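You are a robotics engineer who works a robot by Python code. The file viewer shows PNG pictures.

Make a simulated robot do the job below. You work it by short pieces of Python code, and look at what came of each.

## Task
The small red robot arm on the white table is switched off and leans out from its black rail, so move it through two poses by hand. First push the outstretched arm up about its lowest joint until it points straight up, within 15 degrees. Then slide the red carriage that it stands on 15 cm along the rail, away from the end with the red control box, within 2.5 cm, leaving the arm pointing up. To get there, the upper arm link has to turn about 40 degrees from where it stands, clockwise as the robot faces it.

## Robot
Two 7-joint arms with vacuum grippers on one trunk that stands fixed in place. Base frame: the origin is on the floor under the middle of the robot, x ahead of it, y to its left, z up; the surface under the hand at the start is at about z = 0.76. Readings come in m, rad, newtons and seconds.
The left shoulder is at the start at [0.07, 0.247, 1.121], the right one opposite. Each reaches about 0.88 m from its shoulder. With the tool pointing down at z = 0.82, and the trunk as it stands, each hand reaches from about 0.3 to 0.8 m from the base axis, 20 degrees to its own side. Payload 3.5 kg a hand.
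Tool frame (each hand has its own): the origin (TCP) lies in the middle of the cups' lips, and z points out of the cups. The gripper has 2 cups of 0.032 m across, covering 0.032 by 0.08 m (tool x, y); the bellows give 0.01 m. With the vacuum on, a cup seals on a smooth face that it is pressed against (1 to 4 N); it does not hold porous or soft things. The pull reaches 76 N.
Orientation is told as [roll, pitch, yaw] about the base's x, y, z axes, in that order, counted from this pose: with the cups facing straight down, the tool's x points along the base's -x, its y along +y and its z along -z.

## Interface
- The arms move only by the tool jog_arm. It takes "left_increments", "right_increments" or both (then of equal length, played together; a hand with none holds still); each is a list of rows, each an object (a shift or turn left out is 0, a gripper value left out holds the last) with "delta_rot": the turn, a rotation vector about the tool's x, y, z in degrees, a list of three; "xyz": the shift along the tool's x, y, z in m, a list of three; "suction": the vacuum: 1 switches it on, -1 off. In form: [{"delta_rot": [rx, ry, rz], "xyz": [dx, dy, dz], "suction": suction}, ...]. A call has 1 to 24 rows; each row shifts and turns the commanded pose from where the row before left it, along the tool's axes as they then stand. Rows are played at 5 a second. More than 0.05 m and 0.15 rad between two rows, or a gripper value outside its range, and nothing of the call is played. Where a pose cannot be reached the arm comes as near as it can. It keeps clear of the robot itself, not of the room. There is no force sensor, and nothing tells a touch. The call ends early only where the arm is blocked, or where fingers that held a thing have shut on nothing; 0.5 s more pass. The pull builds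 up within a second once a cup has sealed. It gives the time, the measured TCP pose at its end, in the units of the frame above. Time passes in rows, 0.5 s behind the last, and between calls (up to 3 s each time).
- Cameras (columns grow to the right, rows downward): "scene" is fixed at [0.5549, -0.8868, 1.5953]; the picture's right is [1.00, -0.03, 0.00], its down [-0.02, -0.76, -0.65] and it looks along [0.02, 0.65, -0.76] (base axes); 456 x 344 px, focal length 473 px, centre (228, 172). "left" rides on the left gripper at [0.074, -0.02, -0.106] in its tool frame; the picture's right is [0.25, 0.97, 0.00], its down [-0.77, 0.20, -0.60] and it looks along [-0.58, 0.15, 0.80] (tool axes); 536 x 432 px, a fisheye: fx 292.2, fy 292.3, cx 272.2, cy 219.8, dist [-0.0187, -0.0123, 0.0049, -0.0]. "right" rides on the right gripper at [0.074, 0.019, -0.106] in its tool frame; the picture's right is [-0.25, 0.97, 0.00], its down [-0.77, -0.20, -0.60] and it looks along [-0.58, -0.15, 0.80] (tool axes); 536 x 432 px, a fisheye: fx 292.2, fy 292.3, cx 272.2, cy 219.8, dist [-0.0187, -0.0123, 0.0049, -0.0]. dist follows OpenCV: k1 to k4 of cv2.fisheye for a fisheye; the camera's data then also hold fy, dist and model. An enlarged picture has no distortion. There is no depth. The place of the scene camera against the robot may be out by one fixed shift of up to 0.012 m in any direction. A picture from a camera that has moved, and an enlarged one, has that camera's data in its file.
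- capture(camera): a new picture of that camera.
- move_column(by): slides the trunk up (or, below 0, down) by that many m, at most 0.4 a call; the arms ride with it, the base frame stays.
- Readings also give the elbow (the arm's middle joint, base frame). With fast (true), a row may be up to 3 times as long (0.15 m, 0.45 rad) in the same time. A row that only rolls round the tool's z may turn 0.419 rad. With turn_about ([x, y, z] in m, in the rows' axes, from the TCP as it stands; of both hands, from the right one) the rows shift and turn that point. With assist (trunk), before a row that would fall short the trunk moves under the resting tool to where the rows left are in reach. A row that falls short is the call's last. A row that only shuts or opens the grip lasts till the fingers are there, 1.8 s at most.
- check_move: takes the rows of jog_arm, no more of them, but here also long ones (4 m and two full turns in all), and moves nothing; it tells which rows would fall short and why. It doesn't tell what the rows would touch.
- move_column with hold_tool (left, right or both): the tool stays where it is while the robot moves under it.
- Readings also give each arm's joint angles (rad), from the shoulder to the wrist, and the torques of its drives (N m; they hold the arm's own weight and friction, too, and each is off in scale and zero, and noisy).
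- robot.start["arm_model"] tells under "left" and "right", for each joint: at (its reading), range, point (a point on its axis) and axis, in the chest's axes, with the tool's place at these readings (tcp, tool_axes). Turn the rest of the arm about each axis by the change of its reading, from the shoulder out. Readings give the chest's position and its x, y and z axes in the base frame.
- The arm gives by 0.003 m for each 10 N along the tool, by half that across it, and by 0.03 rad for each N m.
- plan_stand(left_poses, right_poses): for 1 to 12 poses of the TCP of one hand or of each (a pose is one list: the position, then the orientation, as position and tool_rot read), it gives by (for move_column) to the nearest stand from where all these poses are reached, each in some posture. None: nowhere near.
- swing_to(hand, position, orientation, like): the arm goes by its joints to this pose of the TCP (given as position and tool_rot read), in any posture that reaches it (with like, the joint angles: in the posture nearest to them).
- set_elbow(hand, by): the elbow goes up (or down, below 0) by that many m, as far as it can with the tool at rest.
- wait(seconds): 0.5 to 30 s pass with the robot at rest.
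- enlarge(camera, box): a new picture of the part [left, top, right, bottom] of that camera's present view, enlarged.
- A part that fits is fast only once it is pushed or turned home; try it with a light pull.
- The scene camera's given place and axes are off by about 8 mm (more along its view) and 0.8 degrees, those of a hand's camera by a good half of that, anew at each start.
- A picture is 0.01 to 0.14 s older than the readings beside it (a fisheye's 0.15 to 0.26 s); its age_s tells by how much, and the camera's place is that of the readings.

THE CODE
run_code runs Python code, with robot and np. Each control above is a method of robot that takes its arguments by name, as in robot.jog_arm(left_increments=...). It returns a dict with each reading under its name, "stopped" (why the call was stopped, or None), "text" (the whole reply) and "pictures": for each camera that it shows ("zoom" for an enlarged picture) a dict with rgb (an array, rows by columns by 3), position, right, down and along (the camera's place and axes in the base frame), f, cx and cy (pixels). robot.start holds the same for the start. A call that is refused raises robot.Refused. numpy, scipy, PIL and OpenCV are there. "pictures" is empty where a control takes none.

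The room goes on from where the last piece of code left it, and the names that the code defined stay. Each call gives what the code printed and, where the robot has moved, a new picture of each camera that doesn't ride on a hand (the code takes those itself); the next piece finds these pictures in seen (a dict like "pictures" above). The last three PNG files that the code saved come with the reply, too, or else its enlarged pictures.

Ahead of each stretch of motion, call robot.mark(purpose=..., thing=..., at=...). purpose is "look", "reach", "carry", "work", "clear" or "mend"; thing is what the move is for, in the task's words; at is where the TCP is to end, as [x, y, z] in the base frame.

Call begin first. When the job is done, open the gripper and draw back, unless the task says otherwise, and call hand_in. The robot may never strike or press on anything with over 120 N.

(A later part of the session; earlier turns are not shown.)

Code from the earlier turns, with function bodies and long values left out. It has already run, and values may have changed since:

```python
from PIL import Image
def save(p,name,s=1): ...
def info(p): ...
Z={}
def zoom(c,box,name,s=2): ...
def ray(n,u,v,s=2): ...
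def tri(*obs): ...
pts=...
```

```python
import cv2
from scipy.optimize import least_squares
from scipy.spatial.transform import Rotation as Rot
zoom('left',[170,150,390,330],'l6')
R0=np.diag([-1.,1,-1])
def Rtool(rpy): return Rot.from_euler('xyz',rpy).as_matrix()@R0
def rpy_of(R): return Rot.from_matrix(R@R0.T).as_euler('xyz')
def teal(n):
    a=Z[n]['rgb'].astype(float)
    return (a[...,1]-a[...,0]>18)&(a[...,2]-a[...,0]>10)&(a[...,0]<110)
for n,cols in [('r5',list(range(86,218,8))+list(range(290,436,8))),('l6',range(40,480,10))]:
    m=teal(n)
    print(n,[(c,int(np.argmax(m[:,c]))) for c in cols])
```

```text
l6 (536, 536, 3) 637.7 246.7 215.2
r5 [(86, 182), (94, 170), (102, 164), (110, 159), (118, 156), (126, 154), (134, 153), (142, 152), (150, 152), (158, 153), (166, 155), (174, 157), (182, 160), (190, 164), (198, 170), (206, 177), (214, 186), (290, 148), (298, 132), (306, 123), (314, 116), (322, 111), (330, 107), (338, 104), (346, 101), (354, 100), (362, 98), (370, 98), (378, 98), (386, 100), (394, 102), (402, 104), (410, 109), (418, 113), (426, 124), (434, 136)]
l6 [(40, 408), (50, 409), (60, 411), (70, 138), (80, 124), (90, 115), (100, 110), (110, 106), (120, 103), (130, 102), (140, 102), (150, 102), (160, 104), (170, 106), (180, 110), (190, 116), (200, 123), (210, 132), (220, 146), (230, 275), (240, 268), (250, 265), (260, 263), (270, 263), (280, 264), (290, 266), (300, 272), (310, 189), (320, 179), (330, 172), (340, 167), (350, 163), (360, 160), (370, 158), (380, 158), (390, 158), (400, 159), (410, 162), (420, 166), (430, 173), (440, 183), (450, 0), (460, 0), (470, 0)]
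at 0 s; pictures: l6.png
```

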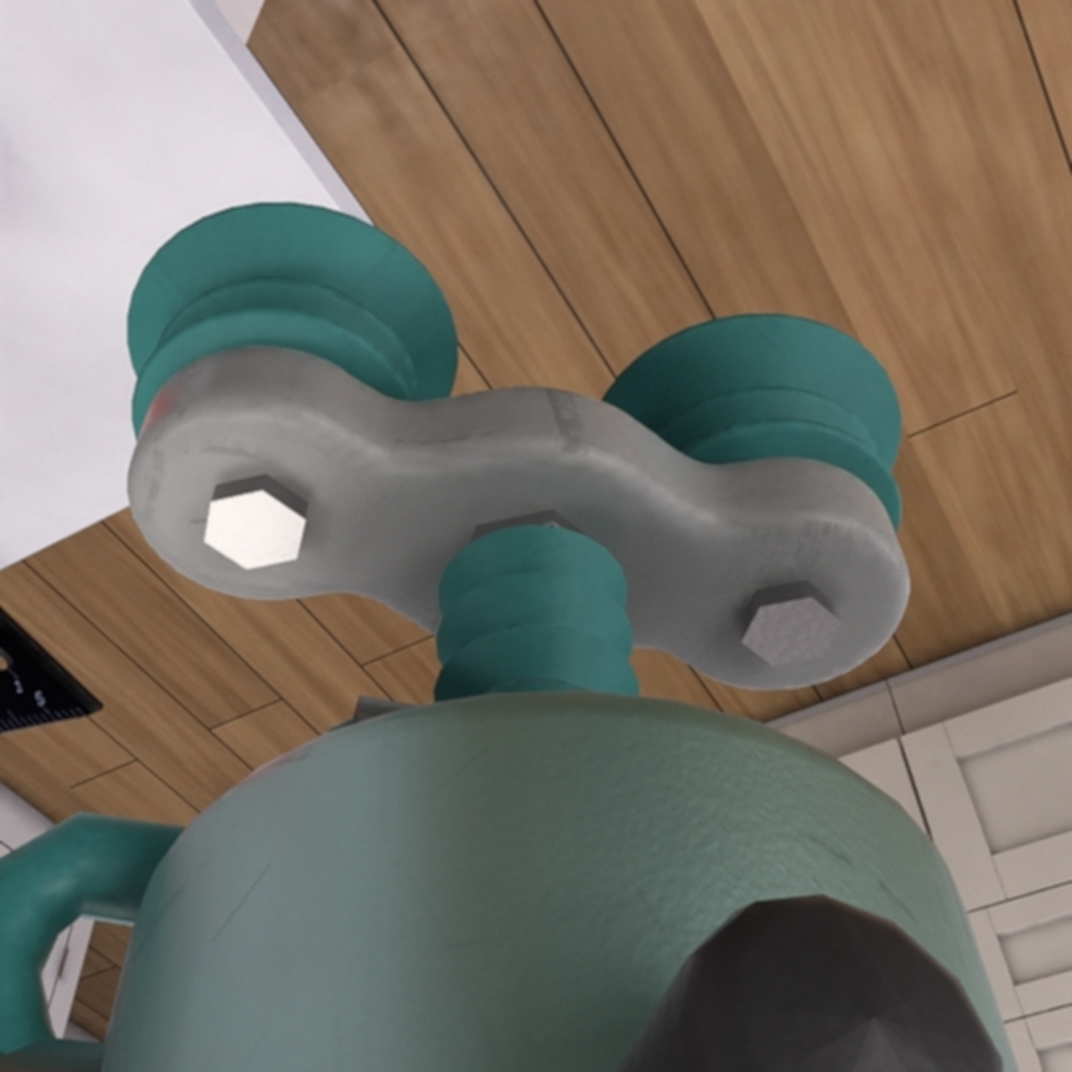

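```python
S=robot.start
TP={'r':(np.array(S['right_position']),Rtool(S['right_tool_rot'])),'l':(np.array(S['left_position']),Rtool(S['left_tool_rot']))}
CAL={c:np.zeros(6) for c in 'slr'}   # in camera axes
def cam(n,cal=None):
    p=Z[n]; c=(cal or CAL)[n[0]]
    R=np.array([p['right'],p['down'],p['along']]).T
    U,_,Vt=np.linalg.svd(R); R=U@Vt
    return np.array(p['position'])+R@c[:3], R@Rot.from_rotvec(c[3:]).as_matrix(), p
def ray(n,u,v,s=2,cal=None):
    o,R,p=cam(n,cal); u=(u+0.5)/s; v=(v+0.5)/s
    d=R@np.array([(u-p['cx'])/p['f'],(v-p['cy'])/p['f'],1])
    return o,d/np.linalg.norm(d)
def proj(n,X,s=2,cal=None):
    o,R,p=cam(n,cal); q=(np.asarray(X)-o)@R
    return np.stack([q[...,0]/q[...,2]*p['f']+p['cx'],q[...,1]/q[...,2]*p['f']+p['cy']],-1)*s-0.5
def tri(*obs,cal=None):
    A=np.zeros((3,3));b=np.zeros(3);rs=[ray(*o,cal=cal) for o in obs]
    for o,d in rs:
        M=np.eye(3)-np.outer(d,d);A+=M;b+=M@o
    x=np.linalg.solve(A,b)
    return x,np.array([np.cross(x-o,d) for o,d in rs])
def onplane(ob,p0,n,cal=None):
    o,d=ray(*ob,cal=cal); return o+d*((np.array(p0)-o)@n)/(d@n)
pts.update({'goldN':[('s3',452,191),('l3',582,625),('r3',629,625)],
'goldF':[('s3',549,254),('l3',512,658),('r3',485,699)],
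'silvN':[('s3',401,267),('l3',563,543),('r3',531,524)],
'silvF':[('s3',495,329),('l3',492,577),('r3',392,603)],
'knob':[('s4',491,279),('l2',586,203),('r4',419,700)],
'knobmark':[('s4',477,304),('l2',512,165),('r4',378,696)],
'swO':[('s4',344,377),('l5',380,521),('r4',240,580)],
'conscrew':[('s4',197,434),('l5',595,302),('r4',256,232)],
'conscrew2':[('s4',366,611),('r4',57,544)],
'sqfar':[('s5',655,190),('l4',982,722),('r3',525,232)],
'sh1':[('l2',521,545),('r2',412,445)],'sh2':[('l2',597,564),('r2',443,444)],
'p1':[('l3',584,321),('r3',357,238)],'p2':[('l3',633,355),('r3',405,264)],'p3':[('l3',574,370),('r3',412,299)],
})
use=[k for k in pts if k not in('sqfar','sh','el','ball','cornA')]
cups=[]
m=teal('r5'); cups+=[(('r5',c,int(np.argmax(m[:,c]))-.5,1),'r',-1) for c in range(86,218,16)]+[(('r5',c,int(np.argmax(m[:,c]))-.5,1),'r',1) for c in range(290,420,16)]
m=teal('l6'); cups+=[(('l6',c,int(np.argmax(m[:,c]))-.5,1),'l',-1) for c in range(70,221,18)]+[(('l6',c,int(np.argmax(m[:,c]))-.5,1),'l',1) for c in range(310,441,16)]
cups+=[(('s7',u,v),'r',-1) for u,v in [(327,540),(345,582),(410,605),(480,587),(520,548),(529,512)]]+[(('s7',u,v),'r',1) for u,v in [(566,295),(550,340),(515,364),(550,260)]]
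def res(x):
    cal={c:x[6*i:6*i+6] for i,c in enumerate('slr')}
    r=[]
    for k in use: r+=list(tri(*pts[k],cal=cal)[1].ravel()/0.0006)
    for ob,h,sg in cups:
        p,R=TP[h]; q=(onplane(ob,p,R[:,2],cal)-p)@R
        r.append((np.hypot(q[0],q[1]-sg*.024)-.016)/(0.0015 if ob[0][0]=='s' else 0.0004))
    r+=list(cal['s']/np.array([.006,.006,.009,.009,.009,.009]))
    for c in 'lr': r+=list(cal[c]/np.array([.003,.003,.004,.006,.006,.006]))
    return np.array(r)
print((res(np.zeros(18))**2).sum())
sol=least_squares(res,np.zeros(18)); print(2*sol.cost,sol.x.reshape(3,6))
CAL={c:sol.x[6*i:6*i+6] for i,c in enumerate('slr')}
W={}
for k,o in pts.items():
    x,e=tri(*o); W[k]=x; print(k,x,np.linalg.norm(e,axis=1).round(4)*1000)
print(res(sol.x)[-18-len(cups):-18].round(1))
```

```text
2890.6556955699034
17.140972572632627 [[ 0.0018  0.0045  0.0003 -0.0018 -0.0009 -0.005 ]
 [-0.0045  0.0003 -0.0002 -0.0004  0.0006  0.0002]
 [ 0.0041 -0.0016  0.0051  0.0012  0.0012  0.0082]]
boltA [ 0.5872 -0.4118  0.8818] [0.1 0.2 0.3]
boltB [ 0.6159 -0.386   0.8817] [0.2 0.2]
cornB [ 0.6155 -0.3755  0.8713] [0.4 0.4]
cornA [ 0.577  -0.41    0.8697] [0.1 0.3 0.3]
goldN [ 0.6872 -0.3395  1.0687] [0.1 0.1 0.1]
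goldF [ 0.7069 -0.3607  1.0685] [0.1 0.2 0.1]
silvN [ 0.6754 -0.3499  1.0545] [0.1 0.2 0.2]
silvF [ 0.6946 -0.3714  1.0548] [0.3 0.1 0.3]
sh [ 0.6053 -0.4052  0.9069] [0.6 0.6]
el [ 0.6561 -0.3593  0.989 ] [0.7 0.7]
screw [ 0.6414 -0.3745  0.9747] [0. 0.]
ball [ 0.7024 -0.3543  0.7832] [1.  1.3 1.5]
knob [ 0.535  -0.402   0.8765] [0.3 0.3 0.3]
knobmark [ 0.5297 -0.4147  0.8769] [0.2 0.2 0.1]
swO [ 0.4765 -0.4541  0.8851] [0.2 0.2 0.2]
conscrew [ 0.4007 -0.4225  0.7886] [0.3 0.2 0.2]
conscrew2 [ 0.4805 -0.5091  0.7893] [0.3 0.3]
sqfar [ 0.9719 -0.169   0.7622] [3.3 4.2 3.9]
sh1 [ 0.6005 -0.4088  0.9104] [0.1 0.1]
sh2 [ 0.6086 -0.4015  0.9014] [0.2 0.2]
p1 [ 0.6405 -0.3636  1.0135] [0.1 0.1]
p2 [ 0.6501 -0.3544  1.0138] [0. 0.]
p3 [ 0.6452 -0.3591  1.0255] [0. 0.]
[-0.1 -0.1 -0.1 -0.4 -0.  -0.3 -0.1 -0.4 -0.2  0.2  0.4  0.2 -0.1 -0.2
  0.2  0.   0.5  0.8  0.1 -0.  -0.  -0.4 -0.3 -0.1  0.4  0.1  0.4  0.2
 -0.1 -0.   0.3 -0.  -0.  -0.1  0.1 -0.3  0.3  0.1 -0.1  0.1  0.1  0.1
  0.   0.1 -0.2  0.2]
at 0 s; pictures: none, as the robot has not moved
```

```python
ez=np.array([0,0,1.])
# rail top edge (+v side) at the end frame
x,e=tri(('s2',135,147),('l2',960,385)); print('rough',x)
for zz in (0.85,0.86):
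    a=onplane(('s2',135,147),[0,0,zz],ez); b=onplane(('s8',612,687),[0,0,zz],ez); print(a,b,np.degrees(np.arctan2(*(b-a)[1::-1])))
    a=onplane(('l2',875,302),[0,0,zz],ez); b=onplane(('l3',135,272),[0,0,zz],ez); print(a,b,np.degrees(np.arctan2(*(b-a)[1::-1])))
a=onplane(('r4',330,525),[0,0,.875],ez); b=onplane(('r4',700,795),[0,0,.875],ez); print(a,b,np.degrees(np.arctan2(*(b-a)[1::-1])))
```

```text
rough [ 0.5654 -0.3424  0.8605]
[ 0.5634 -0.336   0.85  ] [ 0.8189 -0.6166  0.85  ] -47.68748262575592
[ 0.5576 -0.3639  0.85  ] [ 0.8523 -0.6906  0.85  ] -47.93939585034889
[ 0.5633 -0.3435  0.86  ] [ 0.8154 -0.6203  0.86  ] -47.68748262575594
[ 0.5519 -0.3577  0.86  ] [ 0.8399 -0.6769  0.86  ] -47.93939585034889
[ 0.4707 -0.4243  0.875 ] [ 0.5977 -0.3077  0.875 ] 42.538634057035445
at 0 s; pictures: none, as the robot has not moved
```

```python
th=np.radians(-47.75)
eu=np.array([np.cos(th),np.sin(th),0]); ev=np.cross(ez,eu)
B=np.array([eu,ev,ez]).T
O=(W['sh1']+W['sh2'])/2; ZS=O[2]; O=O*[1,1,0]
def loc(X): return (np.asarray(X)-O)@B
def wor(q): return O+np.asarray(q)@B.T
print(O,ZS)
for k in W: print(k,loc(W[k]))
ex={'redlo_-v_near':[('s2',366,146),('l2',503,668),('r2',522,590)],
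'redlo_+v_near':[('l2',611,690),('r2',567,585)],
'redhi_-v_near':[('l2',512,866),('r2',728,815)],
'redhi_+v_near':[('l2',624,878),('r2',762,795)],
'brk_+v':[('l2',618,682),('r2',564,570)],
'servo2_+v':[('l2',630,884),('r2',772,800)],
'plate_+v_near':[('l3',758,497),('r3',563,408)],
'tipN_+v':[('l3',772,728),('r3',824,706),('s3',596,92)],
'carr_bot_+v':[('l2',882,498),('r2',497,268)],
'carr_bot_-v':[('l2',694,320),('r2',288,128),('s2',199,410)],
'frame_foot':[('l5',640,385),('r4',205,392)],
'frame_foot2':[('l5',699,455),('r4',246,333)],
'sqtop':[('s5',345,60),('r3',368,768)],
'sqfar':[('s5',640,180),('l4',990,722),('r3',535,230)],
'btn':[('s4',376,415),('l5',265,552),('r4',165,670)],
}
for k,o in ex.items():
    x,e=tri(*o); W[k]=x; print(k,loc(x),np.linalg.norm(e,axis=1).round(4)*1000)
for k,ob,zz in [('boltC',('s2',433,486),.8818),('boltD',('s2',548,387),.8818),('cornC',('s2',440,555),.8705),('cornD',('s2',591,418),.8705),('sqnear',('s5',192,577),.765),('sqnear2',('s5',230,606),.765),('sqfar',('s5',665,200),.765)]:
    W[k]=onplane(ob,[0,0,zz],ez); print(k,loc(W[k]))
for zz in (.86,.865,.87,.875):
    print(zz,'frame inner top edge',loc(onplane(('s2',150,110),[0,0,zz],ez)),loc(onplane(('l2',850,268),[0,0,zz],ez)),loc(onplane(('r2',880,117),[0,0,zz],ez)))
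for zz in (.85,.855,.86):
    print(zz,'rail',loc(onplane(('s2',135,147),[0,0,zz],ez)),loc(onplane(('s2',80,187),[0,0,zz],ez)),loc(onplane(('l2',875,302),[0,0,zz],ez)))
print('far side',loc(onplane(('s2',457,350),O,ev)))
# gripper overlay
from PIL import ImageDraw
def circ(c,r,n=40): 
    t=np.linspace(0,2*np.pi,n); return np.array(c)+np.stack([r*np.cos(t),r*np.sin(t),0*t],1)
def box(lo,hi):
    x0,y0,z0=lo;x1,y1,z1=hi
    return np.array([[x0,y0,z0],[x1,y0,z0],[x1,y1,z0],[x0,y1,z0],[x0,y0,z0],[x0,y0,z1],[x1,y0,z1],[x1,y0,z0],[x1,y0,z1],[x1,y1,z1],[x1,y1,z0],[x1,y1,z1],[x0,y1,z1],[x0,y1,z0],[x0,y1,z1],[x0,y0,z1]])
G=[circ([0,s*.024,0],.016) for s in(1,-1)]+[circ([0,s*.024,z],.012) for s in(1,-1) for z in(-.018,-.028)]+[circ([0,0,-.056],.026),circ([0,0,-.09],.026),circ([0,0,-.095],.031),circ([0,0,-.11],.038),circ([0,0,-.125],.038),box([-.05,-.014,-.095],[-.026,.014,-.055])]
def overlay(n,polys,name,s=2):
    im=Image.fromarray(Z[n]['rgb']); im=im.resize((im.width*s,im.height*s),Image.LANCZOS); d=ImageDraw.Draw(im)
    for P in polys: d.line([tuple(q) for q in proj(n,P,s)],fill=(255,255,0),width=1)
    im.save(name)
p,R=TP['r']
overlay('s6',[p+g@R.T for g in G],'o1.png'); overlay('r5',[p+g@R.T for g in G[:7]],'o2.png')
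```

```text
[ 0.6046 -0.4051  0.    ] 0.9059051428152922
boltA [-0.0068 -0.0173  0.8818]
boltB [-0.0066  0.0213  0.8817]
cornB [-0.0145  0.028   0.8713]
cornA [-0.0149 -0.0236  0.8697]
goldN [0.007  0.1053 1.0687]
goldF [0.0359 0.1056 1.0685]
silvN [0.0068 0.0896 1.0545]
silvF [0.0356 0.0894 1.0548]
sh [0.0006 0.0005 0.9069]
el [0.0007 0.069  0.989 ]
screw [0.0021 0.0479 0.9747]
ball [0.0282 0.1066 0.7832]
knob [-0.0491 -0.0494  0.8765]
knobmark [-0.0432 -0.0619  0.8769]
swO [-0.0499 -0.1277  0.8851]
conscrew [-0.1243 -0.1626  0.7886]
conscrew2 [-0.0064 -0.1618  0.7893]
sqfar [0.0722 0.4307 0.7622]
sh1 [-0.     -0.0054  0.9104]
sh2 [0.     0.0054 0.9014]
p1 [-0.0066  0.0545  1.0135]
p2 [-0.0069  0.0678  1.0138]
p3 [-0.0068  0.061   1.0255]
redlo_-v_near [0.0029 0.0112 0.9346] [0.3 0.3 0.5]
redlo_+v_near [0.0018 0.0261 0.9233] [0.4 0.4]
redhi_-v_near [0.0032 0.0397 0.9698] [0.2 0.2]
redhi_+v_near [0.0028 0.0546 0.9568] [0.2 0.2]
brk_+v [0.0008 0.0256 0.9211] [0.2 0.2]
servo2_+v [0.0024 0.0561 0.9573] [0.2 0.2]
plate_+v_near [-0.0016  0.1152  1.0237] [0.1 0.1]
tipN_+v [0.0056 0.1581 1.0682] [1.1 2.6 2.1]
carr_bot_+v [-0.0151  0.0282  0.8435] [0.3 0.3]
carr_bot_-v [-0.0145 -0.0236  0.8423] [0.2 0.4 0.3]
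frame_foot [-0.0792 -0.1419  0.7417] [7.6 7.6]
frame_foot2 [-0.0914 -0.1244  0.7383] [12.3 12.3]
sqtop [0.0721 0.1264 1.0592] [0.1 0.1]
sqfar [0.0663 0.429  0.7652] [1.9 3.2 2.2]
btn [-0.0189 -0.1357  0.903 ] [0.2 0.2 0.4]
boltC [ 0.0552 -0.017   0.8818]
boltD [0.0552 0.0216 0.8818]
cornC [ 0.0645 -0.0236  0.8705]
cornD [0.0637 0.0286 0.8705]
sqnear [0.0633 0.1277 0.765 ]
sqnear2 [0.0819 0.1282 0.765 ]
sqfar [0.0816 0.429  0.765 ]
0.86 frame inner top edge [-0.0793  0.0218  0.86  ] [-0.0722 -0.015   0.86  ] [-0.0753  0.0505  0.86  ]
0.865 frame inner top edge [-0.0765  0.0191  0.865 ] [-0.0764 -0.0149  0.865 ] [-0.0758  0.0466  0.865 ]
0.87 frame inner top edge [-0.0737  0.0165  0.87  ] [-0.0806 -0.0148  0.87  ] [-0.0763  0.0427  0.87  ]
0.875 frame inner top edge [-0.0709  0.0139  0.875 ] [-0.0848 -0.0147  0.875 ] [-0.0768  0.0388  0.875 ]
0.85 rail [-0.0788  0.016   0.85  ] [-0.0793 -0.0027  0.85  ] [-0.0621 -0.0071  0.85  ]
0.855 rail [-0.0761  0.0135  0.855 ] [-0.0766 -0.0051  0.855 ] [-0.0663 -0.0071  0.855 ]
0.86 rail [-0.0734  0.0109  0.86  ] [-0.0738 -0.0076  0.86  ] [-0.0705 -0.0071  0.86  ]
far side [ 0.0444 -0.      0.9079]
at 0 s; pictures: o1.png, o2.png
```

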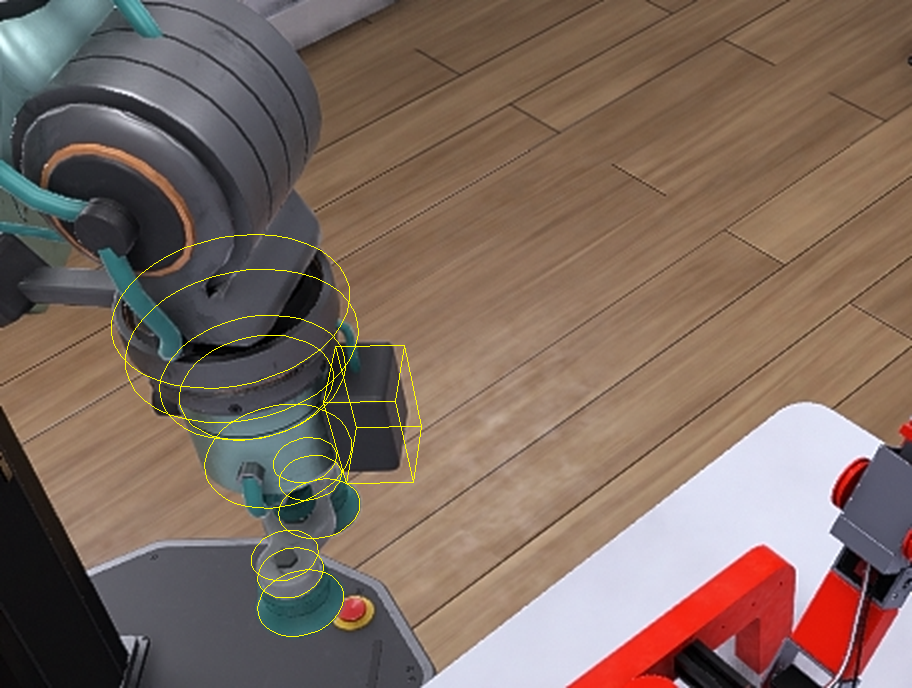

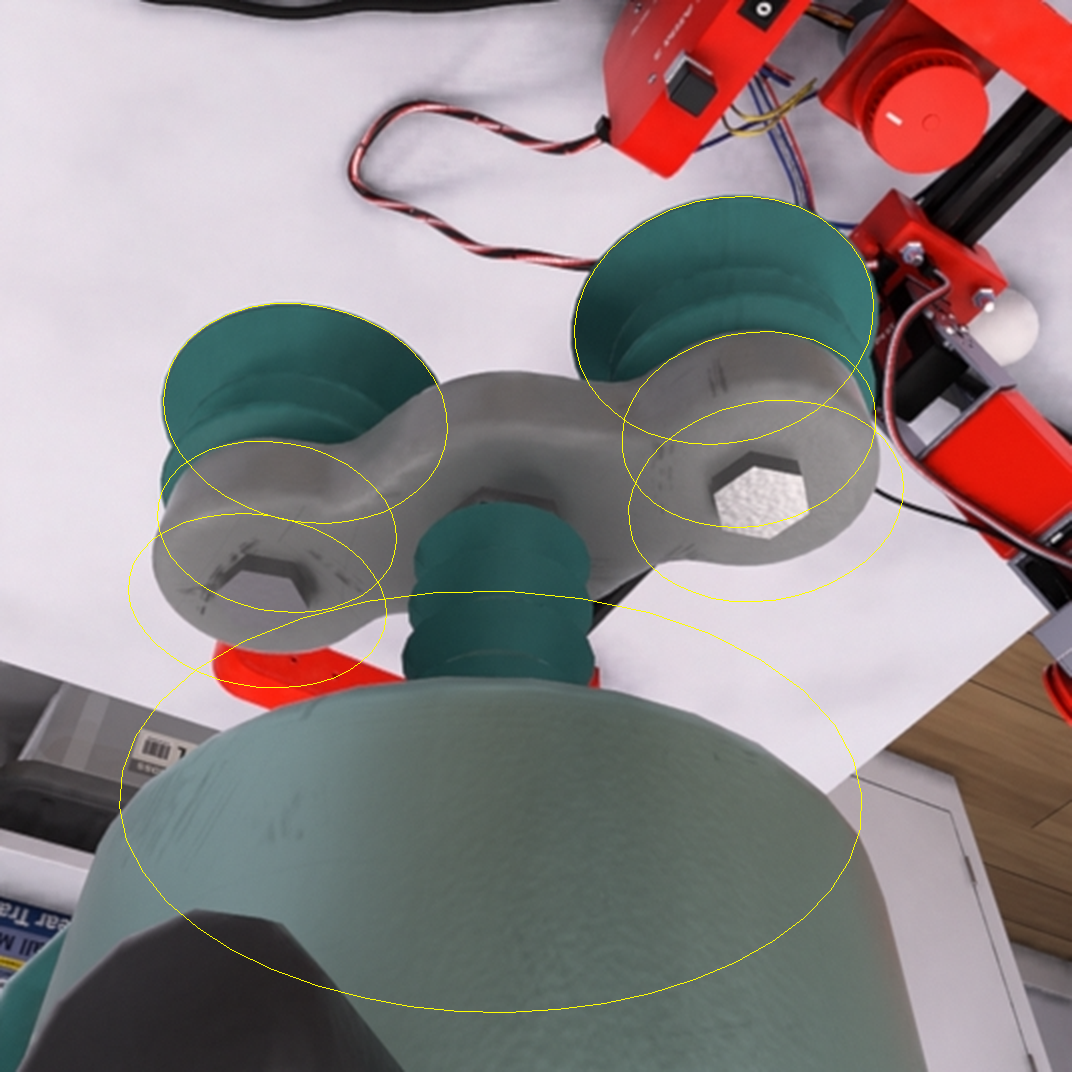

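```python
from scipy.spatial.transform import Slerp
def Ru(deg):  # lean toward +v by deg, about rail axis (local)
    return Rot.from_rotvec([-np.radians(deg),0,0]).as_matrix()
PHI,RHO=20,20
def Rloc(phi=PHI,rho=RHO):
    Rb=np.array([[0,-1,0],[0,0,-1],[1,0,0]],float).T  # x=-v,y=-z,z=+u
    return Rot.from_rotvec([0,np.radians(phi),0]).as_matrix()@Ru(rho)@Rb
CUP=np.array([0,.024,0])
def pose_cup(c,Rl): return wor(np.array(c)-Rl@CUP), B@Rl
def arc(theta,u=0.02,r=0.088,off=0.0263):
    c=np.array([u,0,ZS])+Ru(theta)@np.array([0,off,r])
    return pose_cup(c,Ru(theta)@Rloc())
def rows_of(cur,poses):
    p,R=cur; out=[]
    for q,Q in poses:
        out.append({'xyz':[float(a) for a in R.T@(q-p)],'delta_rot':[float(a) for a in Rot.from_matrix(R.T@Q).as_rotvec(degrees=True)]}); p,R=q,Q
    return out
def stats(rows): return max(np.linalg.norm(r['xyz']) for r in rows),max(np.radians(np.linalg.norm(r['delta_rot'])) for r in rows)
def ease(n,a=0.2):
    t=np.linspace(0,1,2001); v=np.clip(np.minimum(t,1-t)/a,0,1); s=np.cumsum(v); s/=s[-1]
    return np.interp(np.arange(1,n+1)/n,t,s)
def bez(P,t):
    P=[np.array(p,float) for p in P]
    while len(P)>1: P=[a*(1-t)+b*t for a,b in zip(P,P[1:])]
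    return P[0]
print(np.linalg.det(Rloc()),Rloc())
CUR=TP['r']
pre=arc(47,u=-0.035)
print('pre',pre[0],loc(pre[0]),rpy_of(pre[1]),np.degrees(Rot.from_matrix(CUR[1].T@pre[1]).magnitude()))
sl=Slerp([0,1],Rot.from_matrix([CUR[1],pre[1]]))
a=loc(CUR[0]); b=loc(pre[0])
path1=[(wor(bez([a,a+[-.01,.12,-.05],b+[-.05,-.03,.02],b],t)),sl(t).as_matrix()) for t in ease(24)]
rows1=rows_of(CUR,path1); print(stats(rows1))
GP=np.vstack(G+[box([.05,-.005,-.15],[.105,.045,-.09]),circ([0,0,-.19],.055),circ([0,0,-.23],.04)])
for p,R in path1[1::2]:
    q=loc(p+GP@R.T); print(loc(p),'max u',q[:,0].max().round(3),'min z',q[:,2].min().round(3),'wrist',p-.19*R[:,2])
print(robot.check_move(right_increments=rows1)['text'])
key=path1[3::4]+[arc(47),arc(30),arc(15),arc(0),arc(0,u=-.03,off=.034),pose_cup([-.03,.022,.877],Rloc()),pose_cup([.06,.022,.877],Rloc()),pose_cup([.145,.022,.877],Rloc())]
r=robot.check_move(right_increments=rows_of(CUR,key)); print(r)
```

```text
0.9999999999999993 [[ 0.117  -0.3214  0.9397]
 [-0.9397 -0.342   0.    ]
 [ 0.3214 -0.883  -0.342 ]]
pre [ 0.6627 -0.3154  0.9551] [-0.0273  0.1034  0.9551] [-0.9857  1.1348  1.018 ] 116.73842132514605
(np.float64(0.024245409786653863), np.float64(0.10611821956792525))
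[-0.0492 -0.2098  1.1468] max u 0.003 min z 1.146 wrist [ 0.418  -0.504   1.3367]
[-0.0513 -0.1854  1.1356] max u -0.009 min z 1.131 wrist [ 0.4399 -0.4685  1.324 ]
[-0.0546 -0.146   1.1153] max u -0.018 min z 1.105 wrist [ 0.4714 -0.4122  1.298 ]
[-0.0576 -0.1044  1.0917] max u -0.021 min z 1.077 wrist [ 0.5006 -0.3545  1.2644]
[-0.0597 -0.063   1.0666] max u -0.023 min z 1.047 wrist [ 0.5256 -0.2996  1.2257]
[-0.0604 -0.0233  1.0413] max u -0.026 min z 1.019 wrist [ 0.546  -0.2501  1.1835]
[-0.0592  0.0134  1.017 ] max u -0.027 min z 0.992 wrist [ 0.5616 -0.2081  1.14  ]
[-0.0554  0.046   0.9949] max u -0.028 min z 0.969 wrist [ 0.5724 -0.1757  1.0972]
[-0.0486  0.073   0.9762] max u -0.025 min z 0.95 wrist [ 0.5784 -0.1549  1.0572]
[-0.0388  0.0926  0.9626] max u -0.021 min z 0.932 wrist [ 0.5798 -0.1472  1.0233]
[-0.0304  0.1013  0.9566] max u -0.016 min z 0.921 wrist [ 0.5786 -0.1493  1.0049]
[-0.0273  0.1034  0.9551] max u -0.014 min z 0.918 wrist [ 0.5779 -0.1513  0.9995]
right hand would fall short: row 11 (row 11: the arm would meet the robot's body; short by 0.024 m and 0.105 rad; another posture of the arm reaches the last pose; with assist the robot looks for a place from which the rows are in reach)
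{'stopped': None, 'text': "right hand would fall short: row 3, 5 (row 3: the arm would meet the robot's body; short by 0.041 m and 0.175 rad; another posture of the arm reaches the last pose; with assist the robot looks for a place from which the rows are in reach)", 'right hand would fall short': "row 3, 5 (row 3: the arm would meet the robot's body; short by 0.041 m and 0.175 rad; another posture of the arm reaches the last pose; with assist the robot looks for a place from which the rows are in reach)", 'pictures': {}}
at 0 s; pictures: scene
```

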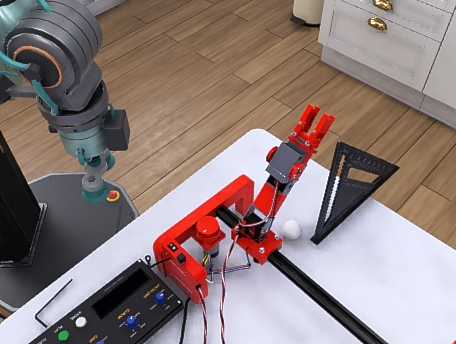

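```python
AM=robot.start['arm_model']; CH=np.array(S['chest position'])
def fk(q,h='right',ch=CH):
    m=AM[h]; R=np.eye(3); t=np.zeros(3); P=[]
    for i in range(7):
        p=np.array(m['point'][i]); P.append(R@p+t+ch)
        Ri=Rot.from_rotvec(np.array(m['axis'][i])*(q[i]-m['at'][i])).as_matrix()
        t=R@(p-Ri@p)+t; R=R@Ri
    return R@np.array(m['tcp'])+t+ch, R@np.array(m['tool_axes']).T, np.array(P)
RNG=np.array(AM['right']['range'])
def ik(pose,q0,w=0.002,h='right',ch=CH):
    def f(q):
        p,R,P=fk(q,h,ch); return np.r_[p-pose[0],0.2*Rot.from_matrix(R.T@pose[1]).as_rotvec(),w*(q-q0)]
    s=least_squares(f,np.clip(q0,RNG[:,0]+1e-3,RNG[:,1]-1e-3),bounds=(RNG[:,0],RNG[:,1])); return s.x,np.linalg.norm(s.fun[:6])
q=np.array(S['right_joint angles'])
for ps in path1[1::2]+key[6:]:
    q,e=ik(ps,q); P=fk(q)[2]; print(q.round(2),round(e,4),'elbow',P[3].round(2),'j5',P[4].round(2))
rng=np.random.default_rng(0)
for name,ps in [('start',CUR),('arc47',arc(47)),('arc0',arc(0)),('c0',key[-3]),('c1',key[-1])]:
    sols=[]
    for i in range(25):
        q,e=ik(ps,rng.uniform(RNG[:,0],RNG[:,1]),w=0.0005)
        if e<1e-3: sols.append(np.r_[fk(q)[2][3],q])
    sols.sort(key=lambda s:s[2]); print(name)
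    for s in sols[::2]: print('  ',s[:3].round(2),s[3:].round(2))
```

```text
[ 2.66 -0.04 -1.1   1.72 -0.9  -1.02 -0.25] 0.0 elbow [ 0.25 -0.26  1.43] j5 [ 0.35 -0.49  1.38]
[ 2.58 -0.15 -1.1   1.75 -0.87 -0.96 -0.32] 0.0 elbow [ 0.27 -0.22  1.42] j5 [ 0.38 -0.45  1.37]
[ 2.48 -0.3  -1.09  1.79 -0.82 -0.87 -0.41] 0.0 elbow [ 0.3  -0.17  1.39] j5 [ 0.42 -0.39  1.35]
[ 2.48 -0.4  -0.89  1.83 -0.53 -0.82 -0.57] 0.0 elbow [ 0.29 -0.13  1.38] j5 [ 0.45 -0.32  1.31]
[ 2.52 -0.4  -0.56  1.83 -0.07 -0.78 -0.78] 0.0 elbow [ 0.29 -0.12  1.38] j5 [ 0.47 -0.26  1.27]
[ 2.47 -0.4  -0.34  1.79  0.28 -0.72 -0.95] 0.0 elbow [ 0.3  -0.12  1.36] j5 [ 0.5  -0.2   1.22]
[ 2.38 -0.4  -0.18  1.71  0.57 -0.63 -1.12] 0.0 elbow [ 0.32 -0.11  1.34] j5 [ 0.51 -0.16  1.17]
[ 2.26 -0.4  -0.07  1.62  0.82 -0.52 -1.29] 0.0 elbow [ 0.34 -0.11  1.3 ] j5 [ 0.53 -0.12  1.12]
[ 2.14 -0.4  -0.02  1.53  1.01 -0.38 -1.45] 0.0 elbow [ 0.36 -0.11  1.27] j5 [ 0.53 -0.09  1.08]
[ 2.04 -0.4  -0.    1.47  1.12 -0.23 -1.59] 0.0 elbow [ 0.38 -0.11  1.24] j5 [ 0.54 -0.08  1.04]
[ 1.99 -0.4  -0.01  1.45  1.15 -0.13 -1.66] 0.0 elbow [ 0.38 -0.11  1.23] j5 [ 0.54 -0.09  1.02]
[ 1.98 -0.4  -0.02  1.45  1.16 -0.09 -1.68] 0.0 elbow [ 0.38 -0.11  1.22] j5 [ 0.54 -0.09  1.01]
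[ 1.91 -0.33 -0.11  1.3   1.09 -0.08 -1.79] 0.0 elbow [ 0.4  -0.13  1.2 ] j5 [ 0.58 -0.13  1.01]
[ 2.08 -0.24 -0.01  1.5   1.03  0.06 -1.52] 0.0 elbow [ 0.39 -0.16  1.26] j5 [ 0.55 -0.15  1.06]
[ 2.2  -0.15  0.05  1.66  0.98  0.2  -1.3 ] 0.0 elbow [ 0.37 -0.19  1.3 ] j5 [ 0.53 -0.18  1.1 ]
[ 2.3  -0.05  0.07  1.82  0.93  0.36 -1.08] 0.0 elbow [ 0.36 -0.23  1.33] j5 [ 0.5  -0.21  1.12]
[ 2.33 -0.13  0.14  1.92  1.02  0.32 -0.95] 0.0 elbow [ 0.35 -0.19  1.34] j5 [ 0.47 -0.17  1.12]
[ 2.02 -0.16  0.09  1.84  1.1   0.45 -0.74] 0.0 elbow [ 0.4  -0.19  1.25] j5 [ 0.47 -0.17  1.  ]
[ 1.98 -0.04 -0.04  1.6   0.87  0.45 -1.  ] 0.0 elbow [ 0.41 -0.23  1.23] j5 [ 0.53 -0.24  1.01]
[ 1.89  0.05 -0.14  1.31  0.68  0.36 -1.21] 0.0 elbow [ 0.42 -0.27  1.2 ] j5 [ 0.58 -0.31  1.01]
start
   [ 0.2  -0.29  1.45] [ 2.81  0.05 -0.9   1.74 -0.52 -1.1  -0.41]
arc47
   [ 0.37 -0.41  1.01] [1.19 0.57 1.89 1.43 0.29 1.91 2.27]
   [ 0.37 -0.42  1.02] [1.24 0.59 1.75 1.44 0.02 1.9  2.09]
   [ 0.38 -0.41  1.04] [ 1.33  0.58  1.51  1.42 -0.46  1.92  1.78]
   [ 0.38 -0.41  1.05] [ 1.38  0.55  1.39  1.39 -0.69  1.94  1.63]
   [ 0.4  -0.39  1.07] [ 1.45  0.48  1.17  1.29 -1.1   2.01  1.35]
   [ 0.4  -0.39  1.07] [ 1.45  0.48  1.17  1.29 -1.1   2.01  1.35]
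arc0
   [ 0.3  -0.5   1.01] [ 1.05  0.86  2.11  1.87 -0.16  1.78  2.48]
   [ 0.31 -0.5   1.04] [ 1.22  0.89  1.8   1.85 -0.6   1.8   2.24]
   [ 0.33 -0.49  1.09] [ 1.49  0.84  1.34  1.78 -1.17  1.88  1.94]
   [ 0.35 -0.12  1.3 ] [ 2.25 -0.4  -0.34  1.85  0.52  0.23 -0.86]
   [ 0.35 -0.12  1.3 ] [ 2.25 -0.4  -0.34  1.85  0.52  0.23 -0.86]
   [ 0.35 -0.13  1.31] [ 2.26 -0.35 -0.27  1.85  0.59  0.25 -0.9 ]
c0
   [ 0.28 -0.45  0.92] [ 0.72  0.67  2.47  1.85  1.02  1.87 -2.81]
   [ 0.28 -0.48  0.95] [ 0.81  0.78  2.24  1.89  0.64  1.82 -3.  ]
   [ 0.28 -0.48  0.95] [ 0.81  0.78  2.24  1.89  0.64  1.82 -3.  ]
   [ 0.28 -0.48  0.95] [ 0.81  0.78  2.24  1.89  0.64  1.82 -3.  ]
   [ 0.29 -0.5   0.99] [1.   0.87 1.86 1.91 0.09 1.8  3.  ]
   [ 0.35 -0.47  1.08] [ 1.5   0.75  0.96  1.84 -1.11  1.89  2.4 ]
   [ 0.38 -0.11  1.23] [ 2.01 -0.4  -0.18  1.87  0.82  0.33 -0.61]
   [ 0.38 -0.11  1.23] [ 2.01 -0.4  -0.18  1.87  0.82  0.33 -0.61]
   [ 0.38 -0.11  1.23] [ 2.01 -0.4  -0.18  1.87  0.82  0.33 -0.61]
   [ 0.41 -0.25  1.24] [ 1.99  0.05  0.32  1.81  1.32  0.57 -0.84]
c1
   [ 0.31 -0.4   0.9 ] [ 0.73  0.5   2.57  1.27 -0.87  1.06  1.55]
   [ 0.3  -0.48  0.97] [ 0.92  0.78  2.12  1.36 -0.32  1.28  2.4 ]
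   [ 0.38 -0.13  0.97] [ 1.08 -0.4  -2.    1.35 -0.41  0.2   0.1 ]
   [ 0.31 -0.49  1.02] [1.12 0.85 1.89 1.36 0.21 1.29 3.  ]
   [ 0.41 -0.13  1.1 ] [ 1.54 -0.4  -1.15  1.37  0.07  0.12 -0.45]
   [ 0.37 -0.45  1.14] [ 1.7   0.66  0.98  1.26  0.92  0.96 -2.11]
   [ 0.37 -0.44  1.14] [ 1.71  0.65  0.94  1.26  0.92  0.95 -2.09]
   [ 0.4  -0.37  1.19] [ 1.88  0.39  0.4   1.27  0.89  0.65 -1.65]
   [ 0.42 -0.26  1.2 ] [ 1.89  0.04 -0.17  1.31  0.67  0.35 -1.19]
at 0 s; pictures: none, as the robot has not moved
```

```python
def Rl(phi,rho,yaw=0):
    return Rot.from_rotvec([0,0,np.radians(yaw)]).as_matrix()@Rloc(phi,rho)
def pc(c,R,sg=1): return wor(np.array(c)-R@CUP*sg), B@R
def cc(theta,u=0.02,r=0.088,off=0.0263): return np.array([u,0,ZS])+Ru(theta)@np.array([0,off,r])
def approach(pre,n=12,c1=(-.01,.12,-.05),c2=(-.04,-.05,.0),pw=1):
    sl=Slerp([0,1],Rot.from_matrix([CUR[1],pre[1]])); a=loc(CUR[0]); b=loc(pre[0])
    return [(wor(bez([a,a+c1,b+c2,b],t)),sl(t**pw).as_matrix()) for t in np.arange(1,n+1)/n]
import time
for phi,r0,r1,sg,yaw in [(20,60,20,1,0),(20,0,0,-1,0),(10,0,0,-1,0),(30,0,0,-1,0),(20,0,0,-1,10),(40,0,0,-1,0)]:
  for c1,pw in [((-.01,.12,-.05),1),((-.01,.03,-.13),0.7)]:
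    f=lambda t,**k: pc(cc(t,**k),Rl(phi,r1+(r0-r1)*t/47,yaw),sg)
    key=approach(f(47,u=-.025),c1=c1,pw=pw)+[f(47),f(30),f(15),f(0),f(0,u=-.03,off=.034)]+[pc([u,.022,.877],Rl(phi,20,yaw)) for u in(-.03,.06,.145)]
    t0=time.time(); r=robot.check_move(right_increments=rows_of(CUR,key)); print(phi,r0,r1,sg,yaw,c1,pw,r['text'][:200],round(time.time()-t0,1))
```

```text
20 60 20 1 0 (-0.01, 0.12, -0.05) 1 right hand would fall short: row 8 (row 8: the arm would meet the robot's body; short by 0.015 m and 0.087 rad; another posture of the arm reaches the last pose; with assist the robot looks for a plac 1.1
20 60 20 1 0 (-0.01, 0.03, -0.13) 0.7 every row is in reach 0.6
20 0 0 -1 0 (-0.01, 0.12, -0.05) 1 right hand would fall short: row 10 (row 10: the arm would meet the other arm; short by 0.025 m and 0.105 rad; another posture of the arm reaches the last pose; with assist the robot looks for a place 0.6
20 0 0 -1 0 (-0.01, 0.03, -0.13) 0.7 every row is in reach 0.5
10 0 0 -1 0 (-0.01, 0.12, -0.05) 1 right hand would fall short: row 8 (row 8: the arm would meet the other arm; short by 0.007 m and 0.035 rad; another posture of the arm reaches the last pose; with assist the robot looks for a place f 0.8
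10 0 0 -1 0 (-0.01, 0.03, -0.13) 0.7 right hand would fall short: row 8 (row 8: the arm would meet the other arm; short by 0.012 m and 0.035 rad; another posture of the arm reaches the last pose; with assist the robot looks for a place f 0.8
30 0 0 -1 0 (-0.01, 0.12, -0.05) 1 every row is in reach 0.5
30 0 0 -1 0 (-0.01, 0.03, -0.13) 0.7 every row is in reach 0.6
20 0 0 -1 10 (-0.01, 0.12, -0.05) 1 every row is in reach 0.5
20 0 0 -1 10 (-0.01, 0.03, -0.13) 0.7 every row is in reach 0.6
40 0 0 -1 0 (-0.01, 0.12, -0.05) 1 every row is in reach 0.6
40 0 0 -1 0 (-0.01, 0.03, -0.13) 0.7 every row is in reach 0.7
at 0 s; pictures: scene
```

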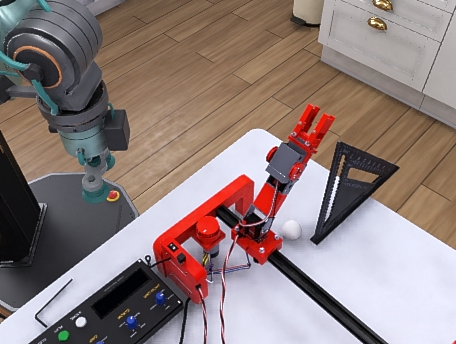

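```python
def sdbox(q,lo,hi):
    d=np.maximum(np.array(lo)-q,q-np.array(hi)); return np.linalg.norm(np.maximum(d,0),axis=1)+np.minimum(d.max(1),0)
def dens(P,n=6): return np.vstack([np.linspace(a,b,n) for a,b in zip(P,P[1:])])
GP=np.vstack(G[:-1]+[dens(G[-1]),dens(box([.05,-.005,-.15],[.105,.045,-.095])),dens(box([-.005,-.042,-.075],[.005,-.01,-.048])),circ([0,0,-.19],.055),circ([0,0,-.23],.04)])
def clear(ps,theta=39.7,s=0):
    q=loc(ps[0]+GP@ps[1].T); qc=q-[s,0,0]; ql=(qc-[0,0,ZS])@Ru(theta)
    return {'frame':sdbox(q,[-.101,-.15,.76],[-.076,.135,.866]).min(),'knob':sdbox(q,[-.076,-.072,.8],[-.026,-.026,.877]).min(),
     'box':sdbox(q,[-.076,-.145,.76],[.03,-.11,.905]).min(),'rail':sdbox(q,[-.076,-.008,.839],[.38,.012,.859]).min(),
     'square':sdbox(q,[.063,.125,.76],[.082,.43,1.06]).min(),'carr':sdbox(qc,[-.015,-.024,.843],[.064,.028,.8708]).min(),
     'link':sdbox(ql,[-.001,-.0105,-.012],[.045,.0103,.23]).min(),'head':sdbox(ql,[-.008,-.045,.1],[.052,-.005,.16]).min()}
def show(path,**k):
    cs=[clear(p,**k) for p in path]; print({n:round(1000*min(c[n] for c in cs),1) for n in cs[0]})
RA=Rl(25,-5)
fA=lambda t,**k: pc(cc(t,**{'u':.018,**k}),RA,-1)
def approach2(pre,n=20,c1=(-.01,.06,-.13),c2=(-.035,-.04,.0)):
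    sl=Slerp([0,1],Rot.from_matrix([CUR[1],pre[1]])); a=loc(CUR[0]); b=loc(pre[0])
    return [(wor(bez([a,a+c1,b+c2,b],t)),sl(min(t,1)).as_matrix()) for t in ease(n)]
pre=fA(48,u=-.028)
path1=approach2(pre); rows1=rows_of(CUR,path1); print(stats(rows1)); show(path1)
print(robot.check_move(right_increments=rows1)['text'])
for dv in(.02,.04,.06):
    pp=(pre[0]+dv*ev,pre[1]); print(dv,robot.check_move(right_increments=rows_of(CUR,approach2(pp)))['text'][:130])
show([fA(48,u=u) for u in np.linspace(-.028,.018,8)])
for t in(40,30,20,10,0): show([fA(t)],theta=t)
RB=Rl(20,20)
for s in(0,.03,.06,.1,.15): show([pc([-.0128+s,.023,.8755],RB)],theta=0,s=s)
key=path1[1::2]+[fA(48),fA(30),fA(15),fA(0),fA(0,u=-.03,off=.034)]+[pc([u,.023,.876],RB) for u in(-.03,.06,.15)]
print(robot.check_move(right_increments=rows_of(CUR,key))['text'])
```

```text
(np.float64(0.029549496001407646), np.float64(0.08060515085931284))
{'frame': np.float64(27.0), 'knob': np.float64(58.2), 'box': np.float64(82.7), 'rail': np.float64(54.9), 'square': np.float64(91.5), 'carr': np.float64(62.3), 'link': np.float64(25.5), 'head': np.float64(31.5)}
every row is in reach
0.02 every row is in reach
0.04 every row is in reach
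0.06 every row is in reach
{'frame': np.float64(30.0), 'knob': np.float64(46.5), 'box': np.float64(97.7), 'rail': np.float64(61.6), 'square': np.float64(50.3), 'carr': np.float64(51.2), 'link': np.float64(9.8), 'head': np.float64(18.6)}
{'frame': np.float64(60.0), 'knob': np.float64(55.1), 'box': np.float64(94.0), 'rail': np.float64(72.2), 'square': np.float64(54.0), 'carr': np.float64(52.4), 'link': np.float64(-0.4), 'head': np.float64(10.6)}
{'frame': np.float64(72.5), 'knob': np.float64(66.4), 'box': np.float64(88.7), 'rail': np.float64(73.9), 'square': np.float64(60.7), 'carr': np.float64(54.6), 'link': np.float64(0.4), 'head': np.float64(12.6)}
{'frame': np.float64(83.2), 'knob': np.float64(76.4), 'box': np.float64(83.4), 'rail': np.float64(75.6), 'square': np.float64(69.7), 'carr': np.float64(57.7), 'link': np.float64(0.2), 'head': np.float64(15.4)}
{'frame': np.float64(90.7), 'knob': np.float64(84.4), 'box': np.float64(78.5), 'rail': np.float64(77.2), 'square': np.float64(80.9), 'carr': np.float64(61.3), 'link': np.float64(0.1), 'head': np.float64(17.3)}
{'frame': np.float64(95.9), 'knob': np.float64(79.9), 'box': np.float64(73.9), 'rail': np.float64(78.9), 'square': np.float64(93.8), 'carr': np.float64(65.3), 'link': np.float64(0.0), 'head': np.float64(17.7)}
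{'frame': np.float64(22.9), 'knob': np.float64(35.4), 'box': np.float64(38.6), 'rail': np.float64(4.6), 'square': np.float64(91.6), 'carr': np.float64(0.2), 'link': np.float64(10.1), 'head': np.float64(76.3)}
{'frame': np.float64(32.6), 'knob': np.float64(28.5), 'box': np.float64(32.7), 'rail': np.float64(4.6), 'square': np.float64(75.8), 'carr': np.float64(0.2), 'link': np.float64(10.1), 'head': np.float64(76.3)}
{'frame': np.float64(35.7), 'knob': np.float64(28.5), 'box': np.float64(32.7), 'rail': np.float64(4.6), 'square': np.float64(69.6), 'carr': np.float64(0.2), 'link': np.float64(10.1), 'head': np.float64(76.3)}
{'frame': np.float64(44.0), 'knob': np.float64(34.7), 'box': np.float64(32.7), 'rail': np.float64(4.6), 'square': np.float64(47.0), 'carr': np.float64(0.2), 'link': np.float64(10.1), 'head': np.float64(76.3)}
{'frame': np.float64(49.9), 'knob': np.float64(49.6), 'box': np.float64(37.3), 'rail': np.float64(4.6), 'square': np.float64(42.0), 'carr': np.float64(0.2), 'link': np.float64(10.1), 'head': np.float64(76.3)}
right hand would fall short: row 8 (row 8: the arm would meet the other arm; short by 0.017 m and 0.087 rad; another posture of the arm reaches the last pose; with assist the robot looks for a place from which the rows are in reach)
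at 0 s; pictures: scene
```

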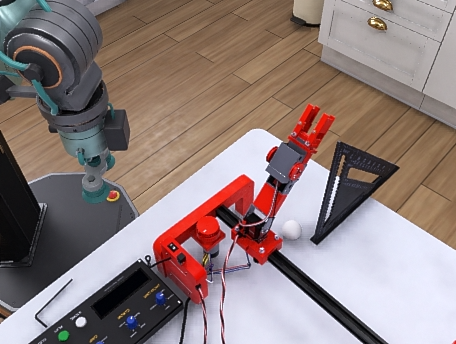

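```python
pl,Rlft,PL=fk(S['left_joint angles'],'left')
LP=np.vstack([dens(np.vstack([PL[3:],pl]),10),pl+Rlft@[.085,-.02,-.12]])
def sim(path,q=None,v=False):
    q=np.array(S['right_joint angles']) if q is None else np.array(q); m=9
    for ps in path:
        q,e=ik(ps,q); p,R,P=fk(q); A=dens(np.vstack([P[2:],p]),10)
        d=np.linalg.norm(A[:,None]-LP[None],axis=2).min(); m=min(m,d)
        if v: print(q.round(2),P[3].round(3),round(d,3))
    return round(m,3),P[3].round(3),q.round(2)
print(sim(path1,v=True))
for phi,rho,yaw in[(25,-5,0),(35,-5,0),(25,-5,12),(25,-30,0),(30,-5,8),(40,-5,0)]:
  for c1,c2 in[((-.01,.06,-.13),(-.035,-.04,0)),((.03,.03,-.17),(-.02,-.08,0))]:
    pp=pc(cc(48,u=-.025),Rl(phi,rho,yaw),-1); pa=approach2(pp,c1=c1,c2=c2)
    print(phi,rho,yaw,c1,sim(pa[1::2]),[robot.check_move(right_increments=rows_of(CUR,approach2(pp,n=n,c1=c1,c2=c2)))['text'][:5] for n in(8,10,14,20,24)]); show(pa)
```

```text
[ 2.67 -0.02 -1.1   1.72 -0.9  -1.02 -0.24] [ 0.244 -0.267  1.432] 0.205
[ 2.65 -0.05 -1.11  1.75 -0.88 -0.96 -0.27] [ 0.251 -0.256  1.429] 0.195
[ 2.61 -0.1  -1.12  1.81 -0.86 -0.88 -0.32] [ 0.262 -0.238  1.422] 0.178
[ 2.57 -0.17 -1.12  1.88 -0.83 -0.76 -0.36] [ 0.275 -0.214  1.411] 0.155
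[ 2.52 -0.24 -1.1   1.95 -0.79 -0.63 -0.39] [ 0.288 -0.188  1.398] 0.129
[ 2.47 -0.31 -1.06  2.01 -0.75 -0.51 -0.4 ] [ 0.299 -0.163  1.383] 0.102
[ 2.42 -0.38 -1.03  2.05 -0.71 -0.4  -0.39] [ 0.307 -0.138  1.366] 0.074
[ 2.45 -0.4  -0.87  2.08 -0.55 -0.31 -0.39] [ 0.302 -0.128  1.366] 0.069
[ 2.47 -0.4  -0.71  2.09 -0.37 -0.23 -0.38] [ 0.298 -0.125  1.368] 0.069
[ 2.47 -0.4  -0.57  2.08 -0.21 -0.17 -0.35] [ 0.299 -0.121  1.365] 0.064
[ 2.45 -0.4  -0.45  2.07 -0.06 -0.11 -0.33] [ 0.305 -0.118  1.358] 0.057
[ 2.41 -0.4  -0.35  2.04  0.09 -0.06 -0.3 ] [ 0.313 -0.116  1.349] 0.049
[ 2.37 -0.4  -0.26  2.    0.23 -0.03 -0.29] [ 0.322 -0.113  1.337] 0.042
[ 2.32 -0.4  -0.19  1.96  0.36  0.01 -0.28] [ 0.332 -0.111  1.324] 0.039
[ 2.27 -0.4  -0.14  1.91  0.48  0.04 -0.29] [ 0.342 -0.11   1.309] 0.042
[ 2.22 -0.4  -0.11  1.86  0.59  0.08 -0.3 ] [ 0.351 -0.109  1.294] 0.05
[ 2.18 -0.4  -0.09  1.82  0.67  0.11 -0.32] [ 0.359 -0.108  1.282] 0.047
[ 2.15 -0.4  -0.08  1.8   0.72  0.14 -0.33] [ 0.363 -0.108  1.273] 0.046
[ 2.13 -0.4  -0.07  1.79  0.75  0.16 -0.34] [ 0.366 -0.108  1.268] 0.045
[ 2.12 -0.4  -0.07  1.78  0.76  0.16 -0.34] [ 0.367 -0.108  1.266] 0.045
(np.float64(0.039), array([ 0.367, -0.108,  1.266]), array([ 2.12, -0.4 , -0.07,  1.78,  0.76,  0.16, -0.34]))
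25 -5 0 (-0.01, 0.06, -0.13) (np.float64(0.039), array([ 0.367, -0.108,  1.265]), array([ 2.12, -0.4 , -0.09,  1.77,  0.75,  0.16, -0.34])) ['every', 'every', 'every', 'every', 'every']
{'frame': np.float64(28.4), 'knob': np.float64(57.9), 'box': np.float64(82.5), 'rail': np.float64(54.9), 'square': np.float64(88.7), 'carr': np.float64(60.7), 'link': np.float64(22.9), 'head': np.float64(29.8)}
25 -5 0 (0.03, 0.03, -0.17) (np.float64(0.043), array([ 0.367, -0.108,  1.265]), array([ 2.12, -0.4 , -0.09,  1.77,  0.75,  0.16, -0.34])) ['every', 'right', 'right', 'right', 'every']
{'frame': np.float64(29.8), 'knob': np.float64(40.0), 'box': np.float64(55.4), 'rail': np.float64(43.7), 'square': np.float64(88.7), 'carr': np.float64(53.1), 'link': np.float64(17.0), 'head': np.float64(29.2)}
35 -5 0 (-0.01, 0.06, -0.13) (np.float64(0.041), array([ 0.354, -0.11 ,  1.29 ]), array([ 2.2 , -0.4 , -0.15,  1.79,  0.5 ,  0.05, -0.42])) ['every', 'every', 'every', 'every', 'every']
{'frame': np.float64(29.8), 'knob': np.float64(62.6), 'box': np.float64(85.6), 'rail': np.float64(59.4), 'square': np.float64(86.9), 'carr': np.float64(67.1), 'link': np.float64(21.6), 'head': np.float64(30.5)}
35 -5 0 (0.03, 0.03, -0.17) (np.float64(0.043), array([ 0.354, -0.11 ,  1.29 ]), array([ 2.2 , -0.4 , -0.15,  1.79,  0.5 ,  0.05, -0.42])) ['every', 'every', 'every', 'every', 'every']
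{'frame': np.float64(30.2), 'knob': np.float64(44.9), 'box': np.float64(58.6), 'rail': np.float64(48.8), 'square': np.float64(86.9), 'carr': np.float64(60.9), 'link': np.float64(15.9), 'head': np.float64(30.1)}
25 -5 12 (-0.01, 0.06, -0.13) (np.float64(0.04), array([ 0.363, -0.11 ,  1.275]), array([ 2.15, -0.4 , -0.15,  1.9 ,  0.6 ,  0.42, -0.41])) ['every', 'every', 'every', 'every', 'every']
{'frame': np.float64(28.1), 'knob': np.float64(55.2), 'box': np.float64(80.3), 'rail': np.float64(52.0), 'square': np.float64(90.1), 'carr': np.float64(56.1), 'link': np.float64(21.9), 'head': np.float64(29.7)}
25 -5 12 (0.03, 0.03, -0.17) (np.float64(0.043), array([ 0.363, -0.11 ,  1.275]), array([ 2.15, -0.4 , -0.15,  1.9 ,  0.6 ,  0.42, -0.41])) ['every', 'every', 'every', 'every', 'every']
{'frame': np.float64(29.5), 'knob': np.float64(38.5), 'box': np.float64(53.6), 'rail': np.float64(41.8), 'square': np.float64(90.1), 'carr': np.float64(50.5), 'link': np.float64(17.1), 'head': np.float64(29.3)}
25 -30 0 (-0.01, 0.06, -0.13) (np.float64(0.039), array([ 0.367, -0.108,  1.265]), array([ 2.12, -0.4 , -0.08,  1.74,  0.75,  0.14,  0.07])) ['every', 'every', 'every', 'every', 'every']
{'frame': np.float64(34.7), 'knob': np.float64(69.2), 'box': np.float64(90.0), 'rail': np.float64(66.0), 'square': np.float64(88.7), 'carr': np.float64(71.6), 'link': np.float64(23.1), 'head': np.float64(30.0)}
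25 -30 0 (0.03, 0.03, -0.17) (np.float64(0.042), array([ 0.367, -0.108,  1.265]), array([ 2.12, -0.4 , -0.08,  1.74,  0.75,  0.14,  0.07])) ['every', 'every', 'every', 'every', 'every']
{'frame': np.float64(36.0), 'knob': np.float64(49.5), 'box': np.float64(62.3), 'rail': np.float64(53.3), 'square': np.float64(88.7), 'carr': np.float64(58.3), 'link': np.float64(17.6), 'head': np.float64(29.4)}
30 -5 8 (-0.01, 0.06, -0.13) (np.float64(0.041), array([ 0.357, -0.11 ,  1.286]), array([ 2.19, -0.4 , -0.16,  1.87,  0.52,  0.28, -0.44])) ['every', 'every', 'every', 'every', 'every']
{'frame': np.float64(28.6), 'knob': np.float64(58.2), 'box': np.float64(82.4), 'rail': np.float64(54.8), 'square': np.float64(88.7), 'carr': np.float64(60.4), 'link': np.float64(21.6), 'head': np.float64(30.1)}
30 -5 8 (0.03, 0.03, -0.17) (np.float64(0.043), array([ 0.357, -0.11 ,  1.286]), array([ 2.19, -0.4 , -0.16,  1.87,  0.52,  0.28, -0.44])) ['every', 'every', 'every', 'every', 'every']
{'frame': np.float64(29.4), 'knob': np.float64(41.2), 'box': np.float64(55.7), 'rail': np.float64(44.7), 'square': np.float64(88.7), 'carr': np.float64(55.4), 'link': np.float64(16.5), 'head': np.float64(29.6)}
40 -5 0 (-0.01, 0.06, -0.13) (np.float64(0.042), array([ 0.349, -0.111,  1.299]), array([ 2.23, -0.4 , -0.19,  1.79,  0.37, -0.01, -0.45])) ['every', 'every', 'every', 'every', 'every']
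{'frame': np.float64(31.8), 'knob': np.float64(65.3), 'box': np.float64(87.2), 'rail': np.float64(62.3), 'square': np.float64(86.1), 'carr': np.float64(70.4), 'link': np.float64(21.0), 'head': np.float64(31.0)}
40 -5 0 (0.03, 0.03, -0.17) (np.float64(0.043), array([ 0.349, -0.111,  1.299]), array([ 2.23, -0.4 , -0.19,  1.79,  0.37, -0.01, -0.45])) ['every', 'every', 'every', 'every', 'every']
{'frame': np.float64(31.9), 'knob': np.float64(47.6), 'box': np.float64(60.4), 'rail': np.float64(51.8), 'square': np.float64(86.1), 'carr': np.float64(64.6), 'link': np.float64(15.4), 'head': np.float64(30.6)}
at 0 s; pictures: scene
```

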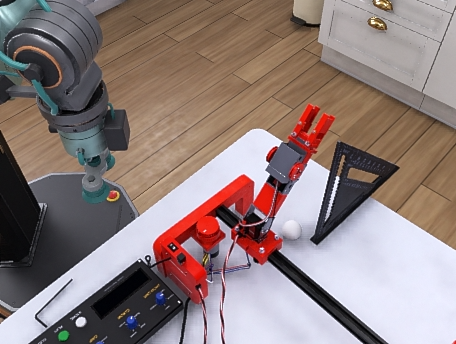

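```python
CURL=TP['l']
def leftrows(n,m,d=np.array([0,.15,0.])):
    s=np.r_[ease(m,.3),np.ones(n-m)]
    return rows_of(CURL,[(CURL[0]+d*t,CURL[1]) for t in s])
pre=fA(48,u=-.026)
for n in(8,10,14,18,20,24):
    print(n,robot.check_move(right_increments=rows_of(CUR,approach2(pre,n=n)),left_increments=leftrows(n,n//2))['text'][:160])
key=approach2(pre,n=14)+[fA(48),fA(30),fA(15),fA(0),fA(0,u=-.03,off=.034)]+[pc([u,.023,.876],RB) for u in(-.03,.06,.15)]
print(robot.check_move(right_increments=rows_of(CUR,key),left_increments=leftrows(len(key),7))['text'])
```

```text
8 every row is in reach
10 every row is in reach
14 every row is in reach
18 every row is in reach
20 every row is in reach
24 every row is in reach
every row is in reach
at 0 s; pictures: scene
```

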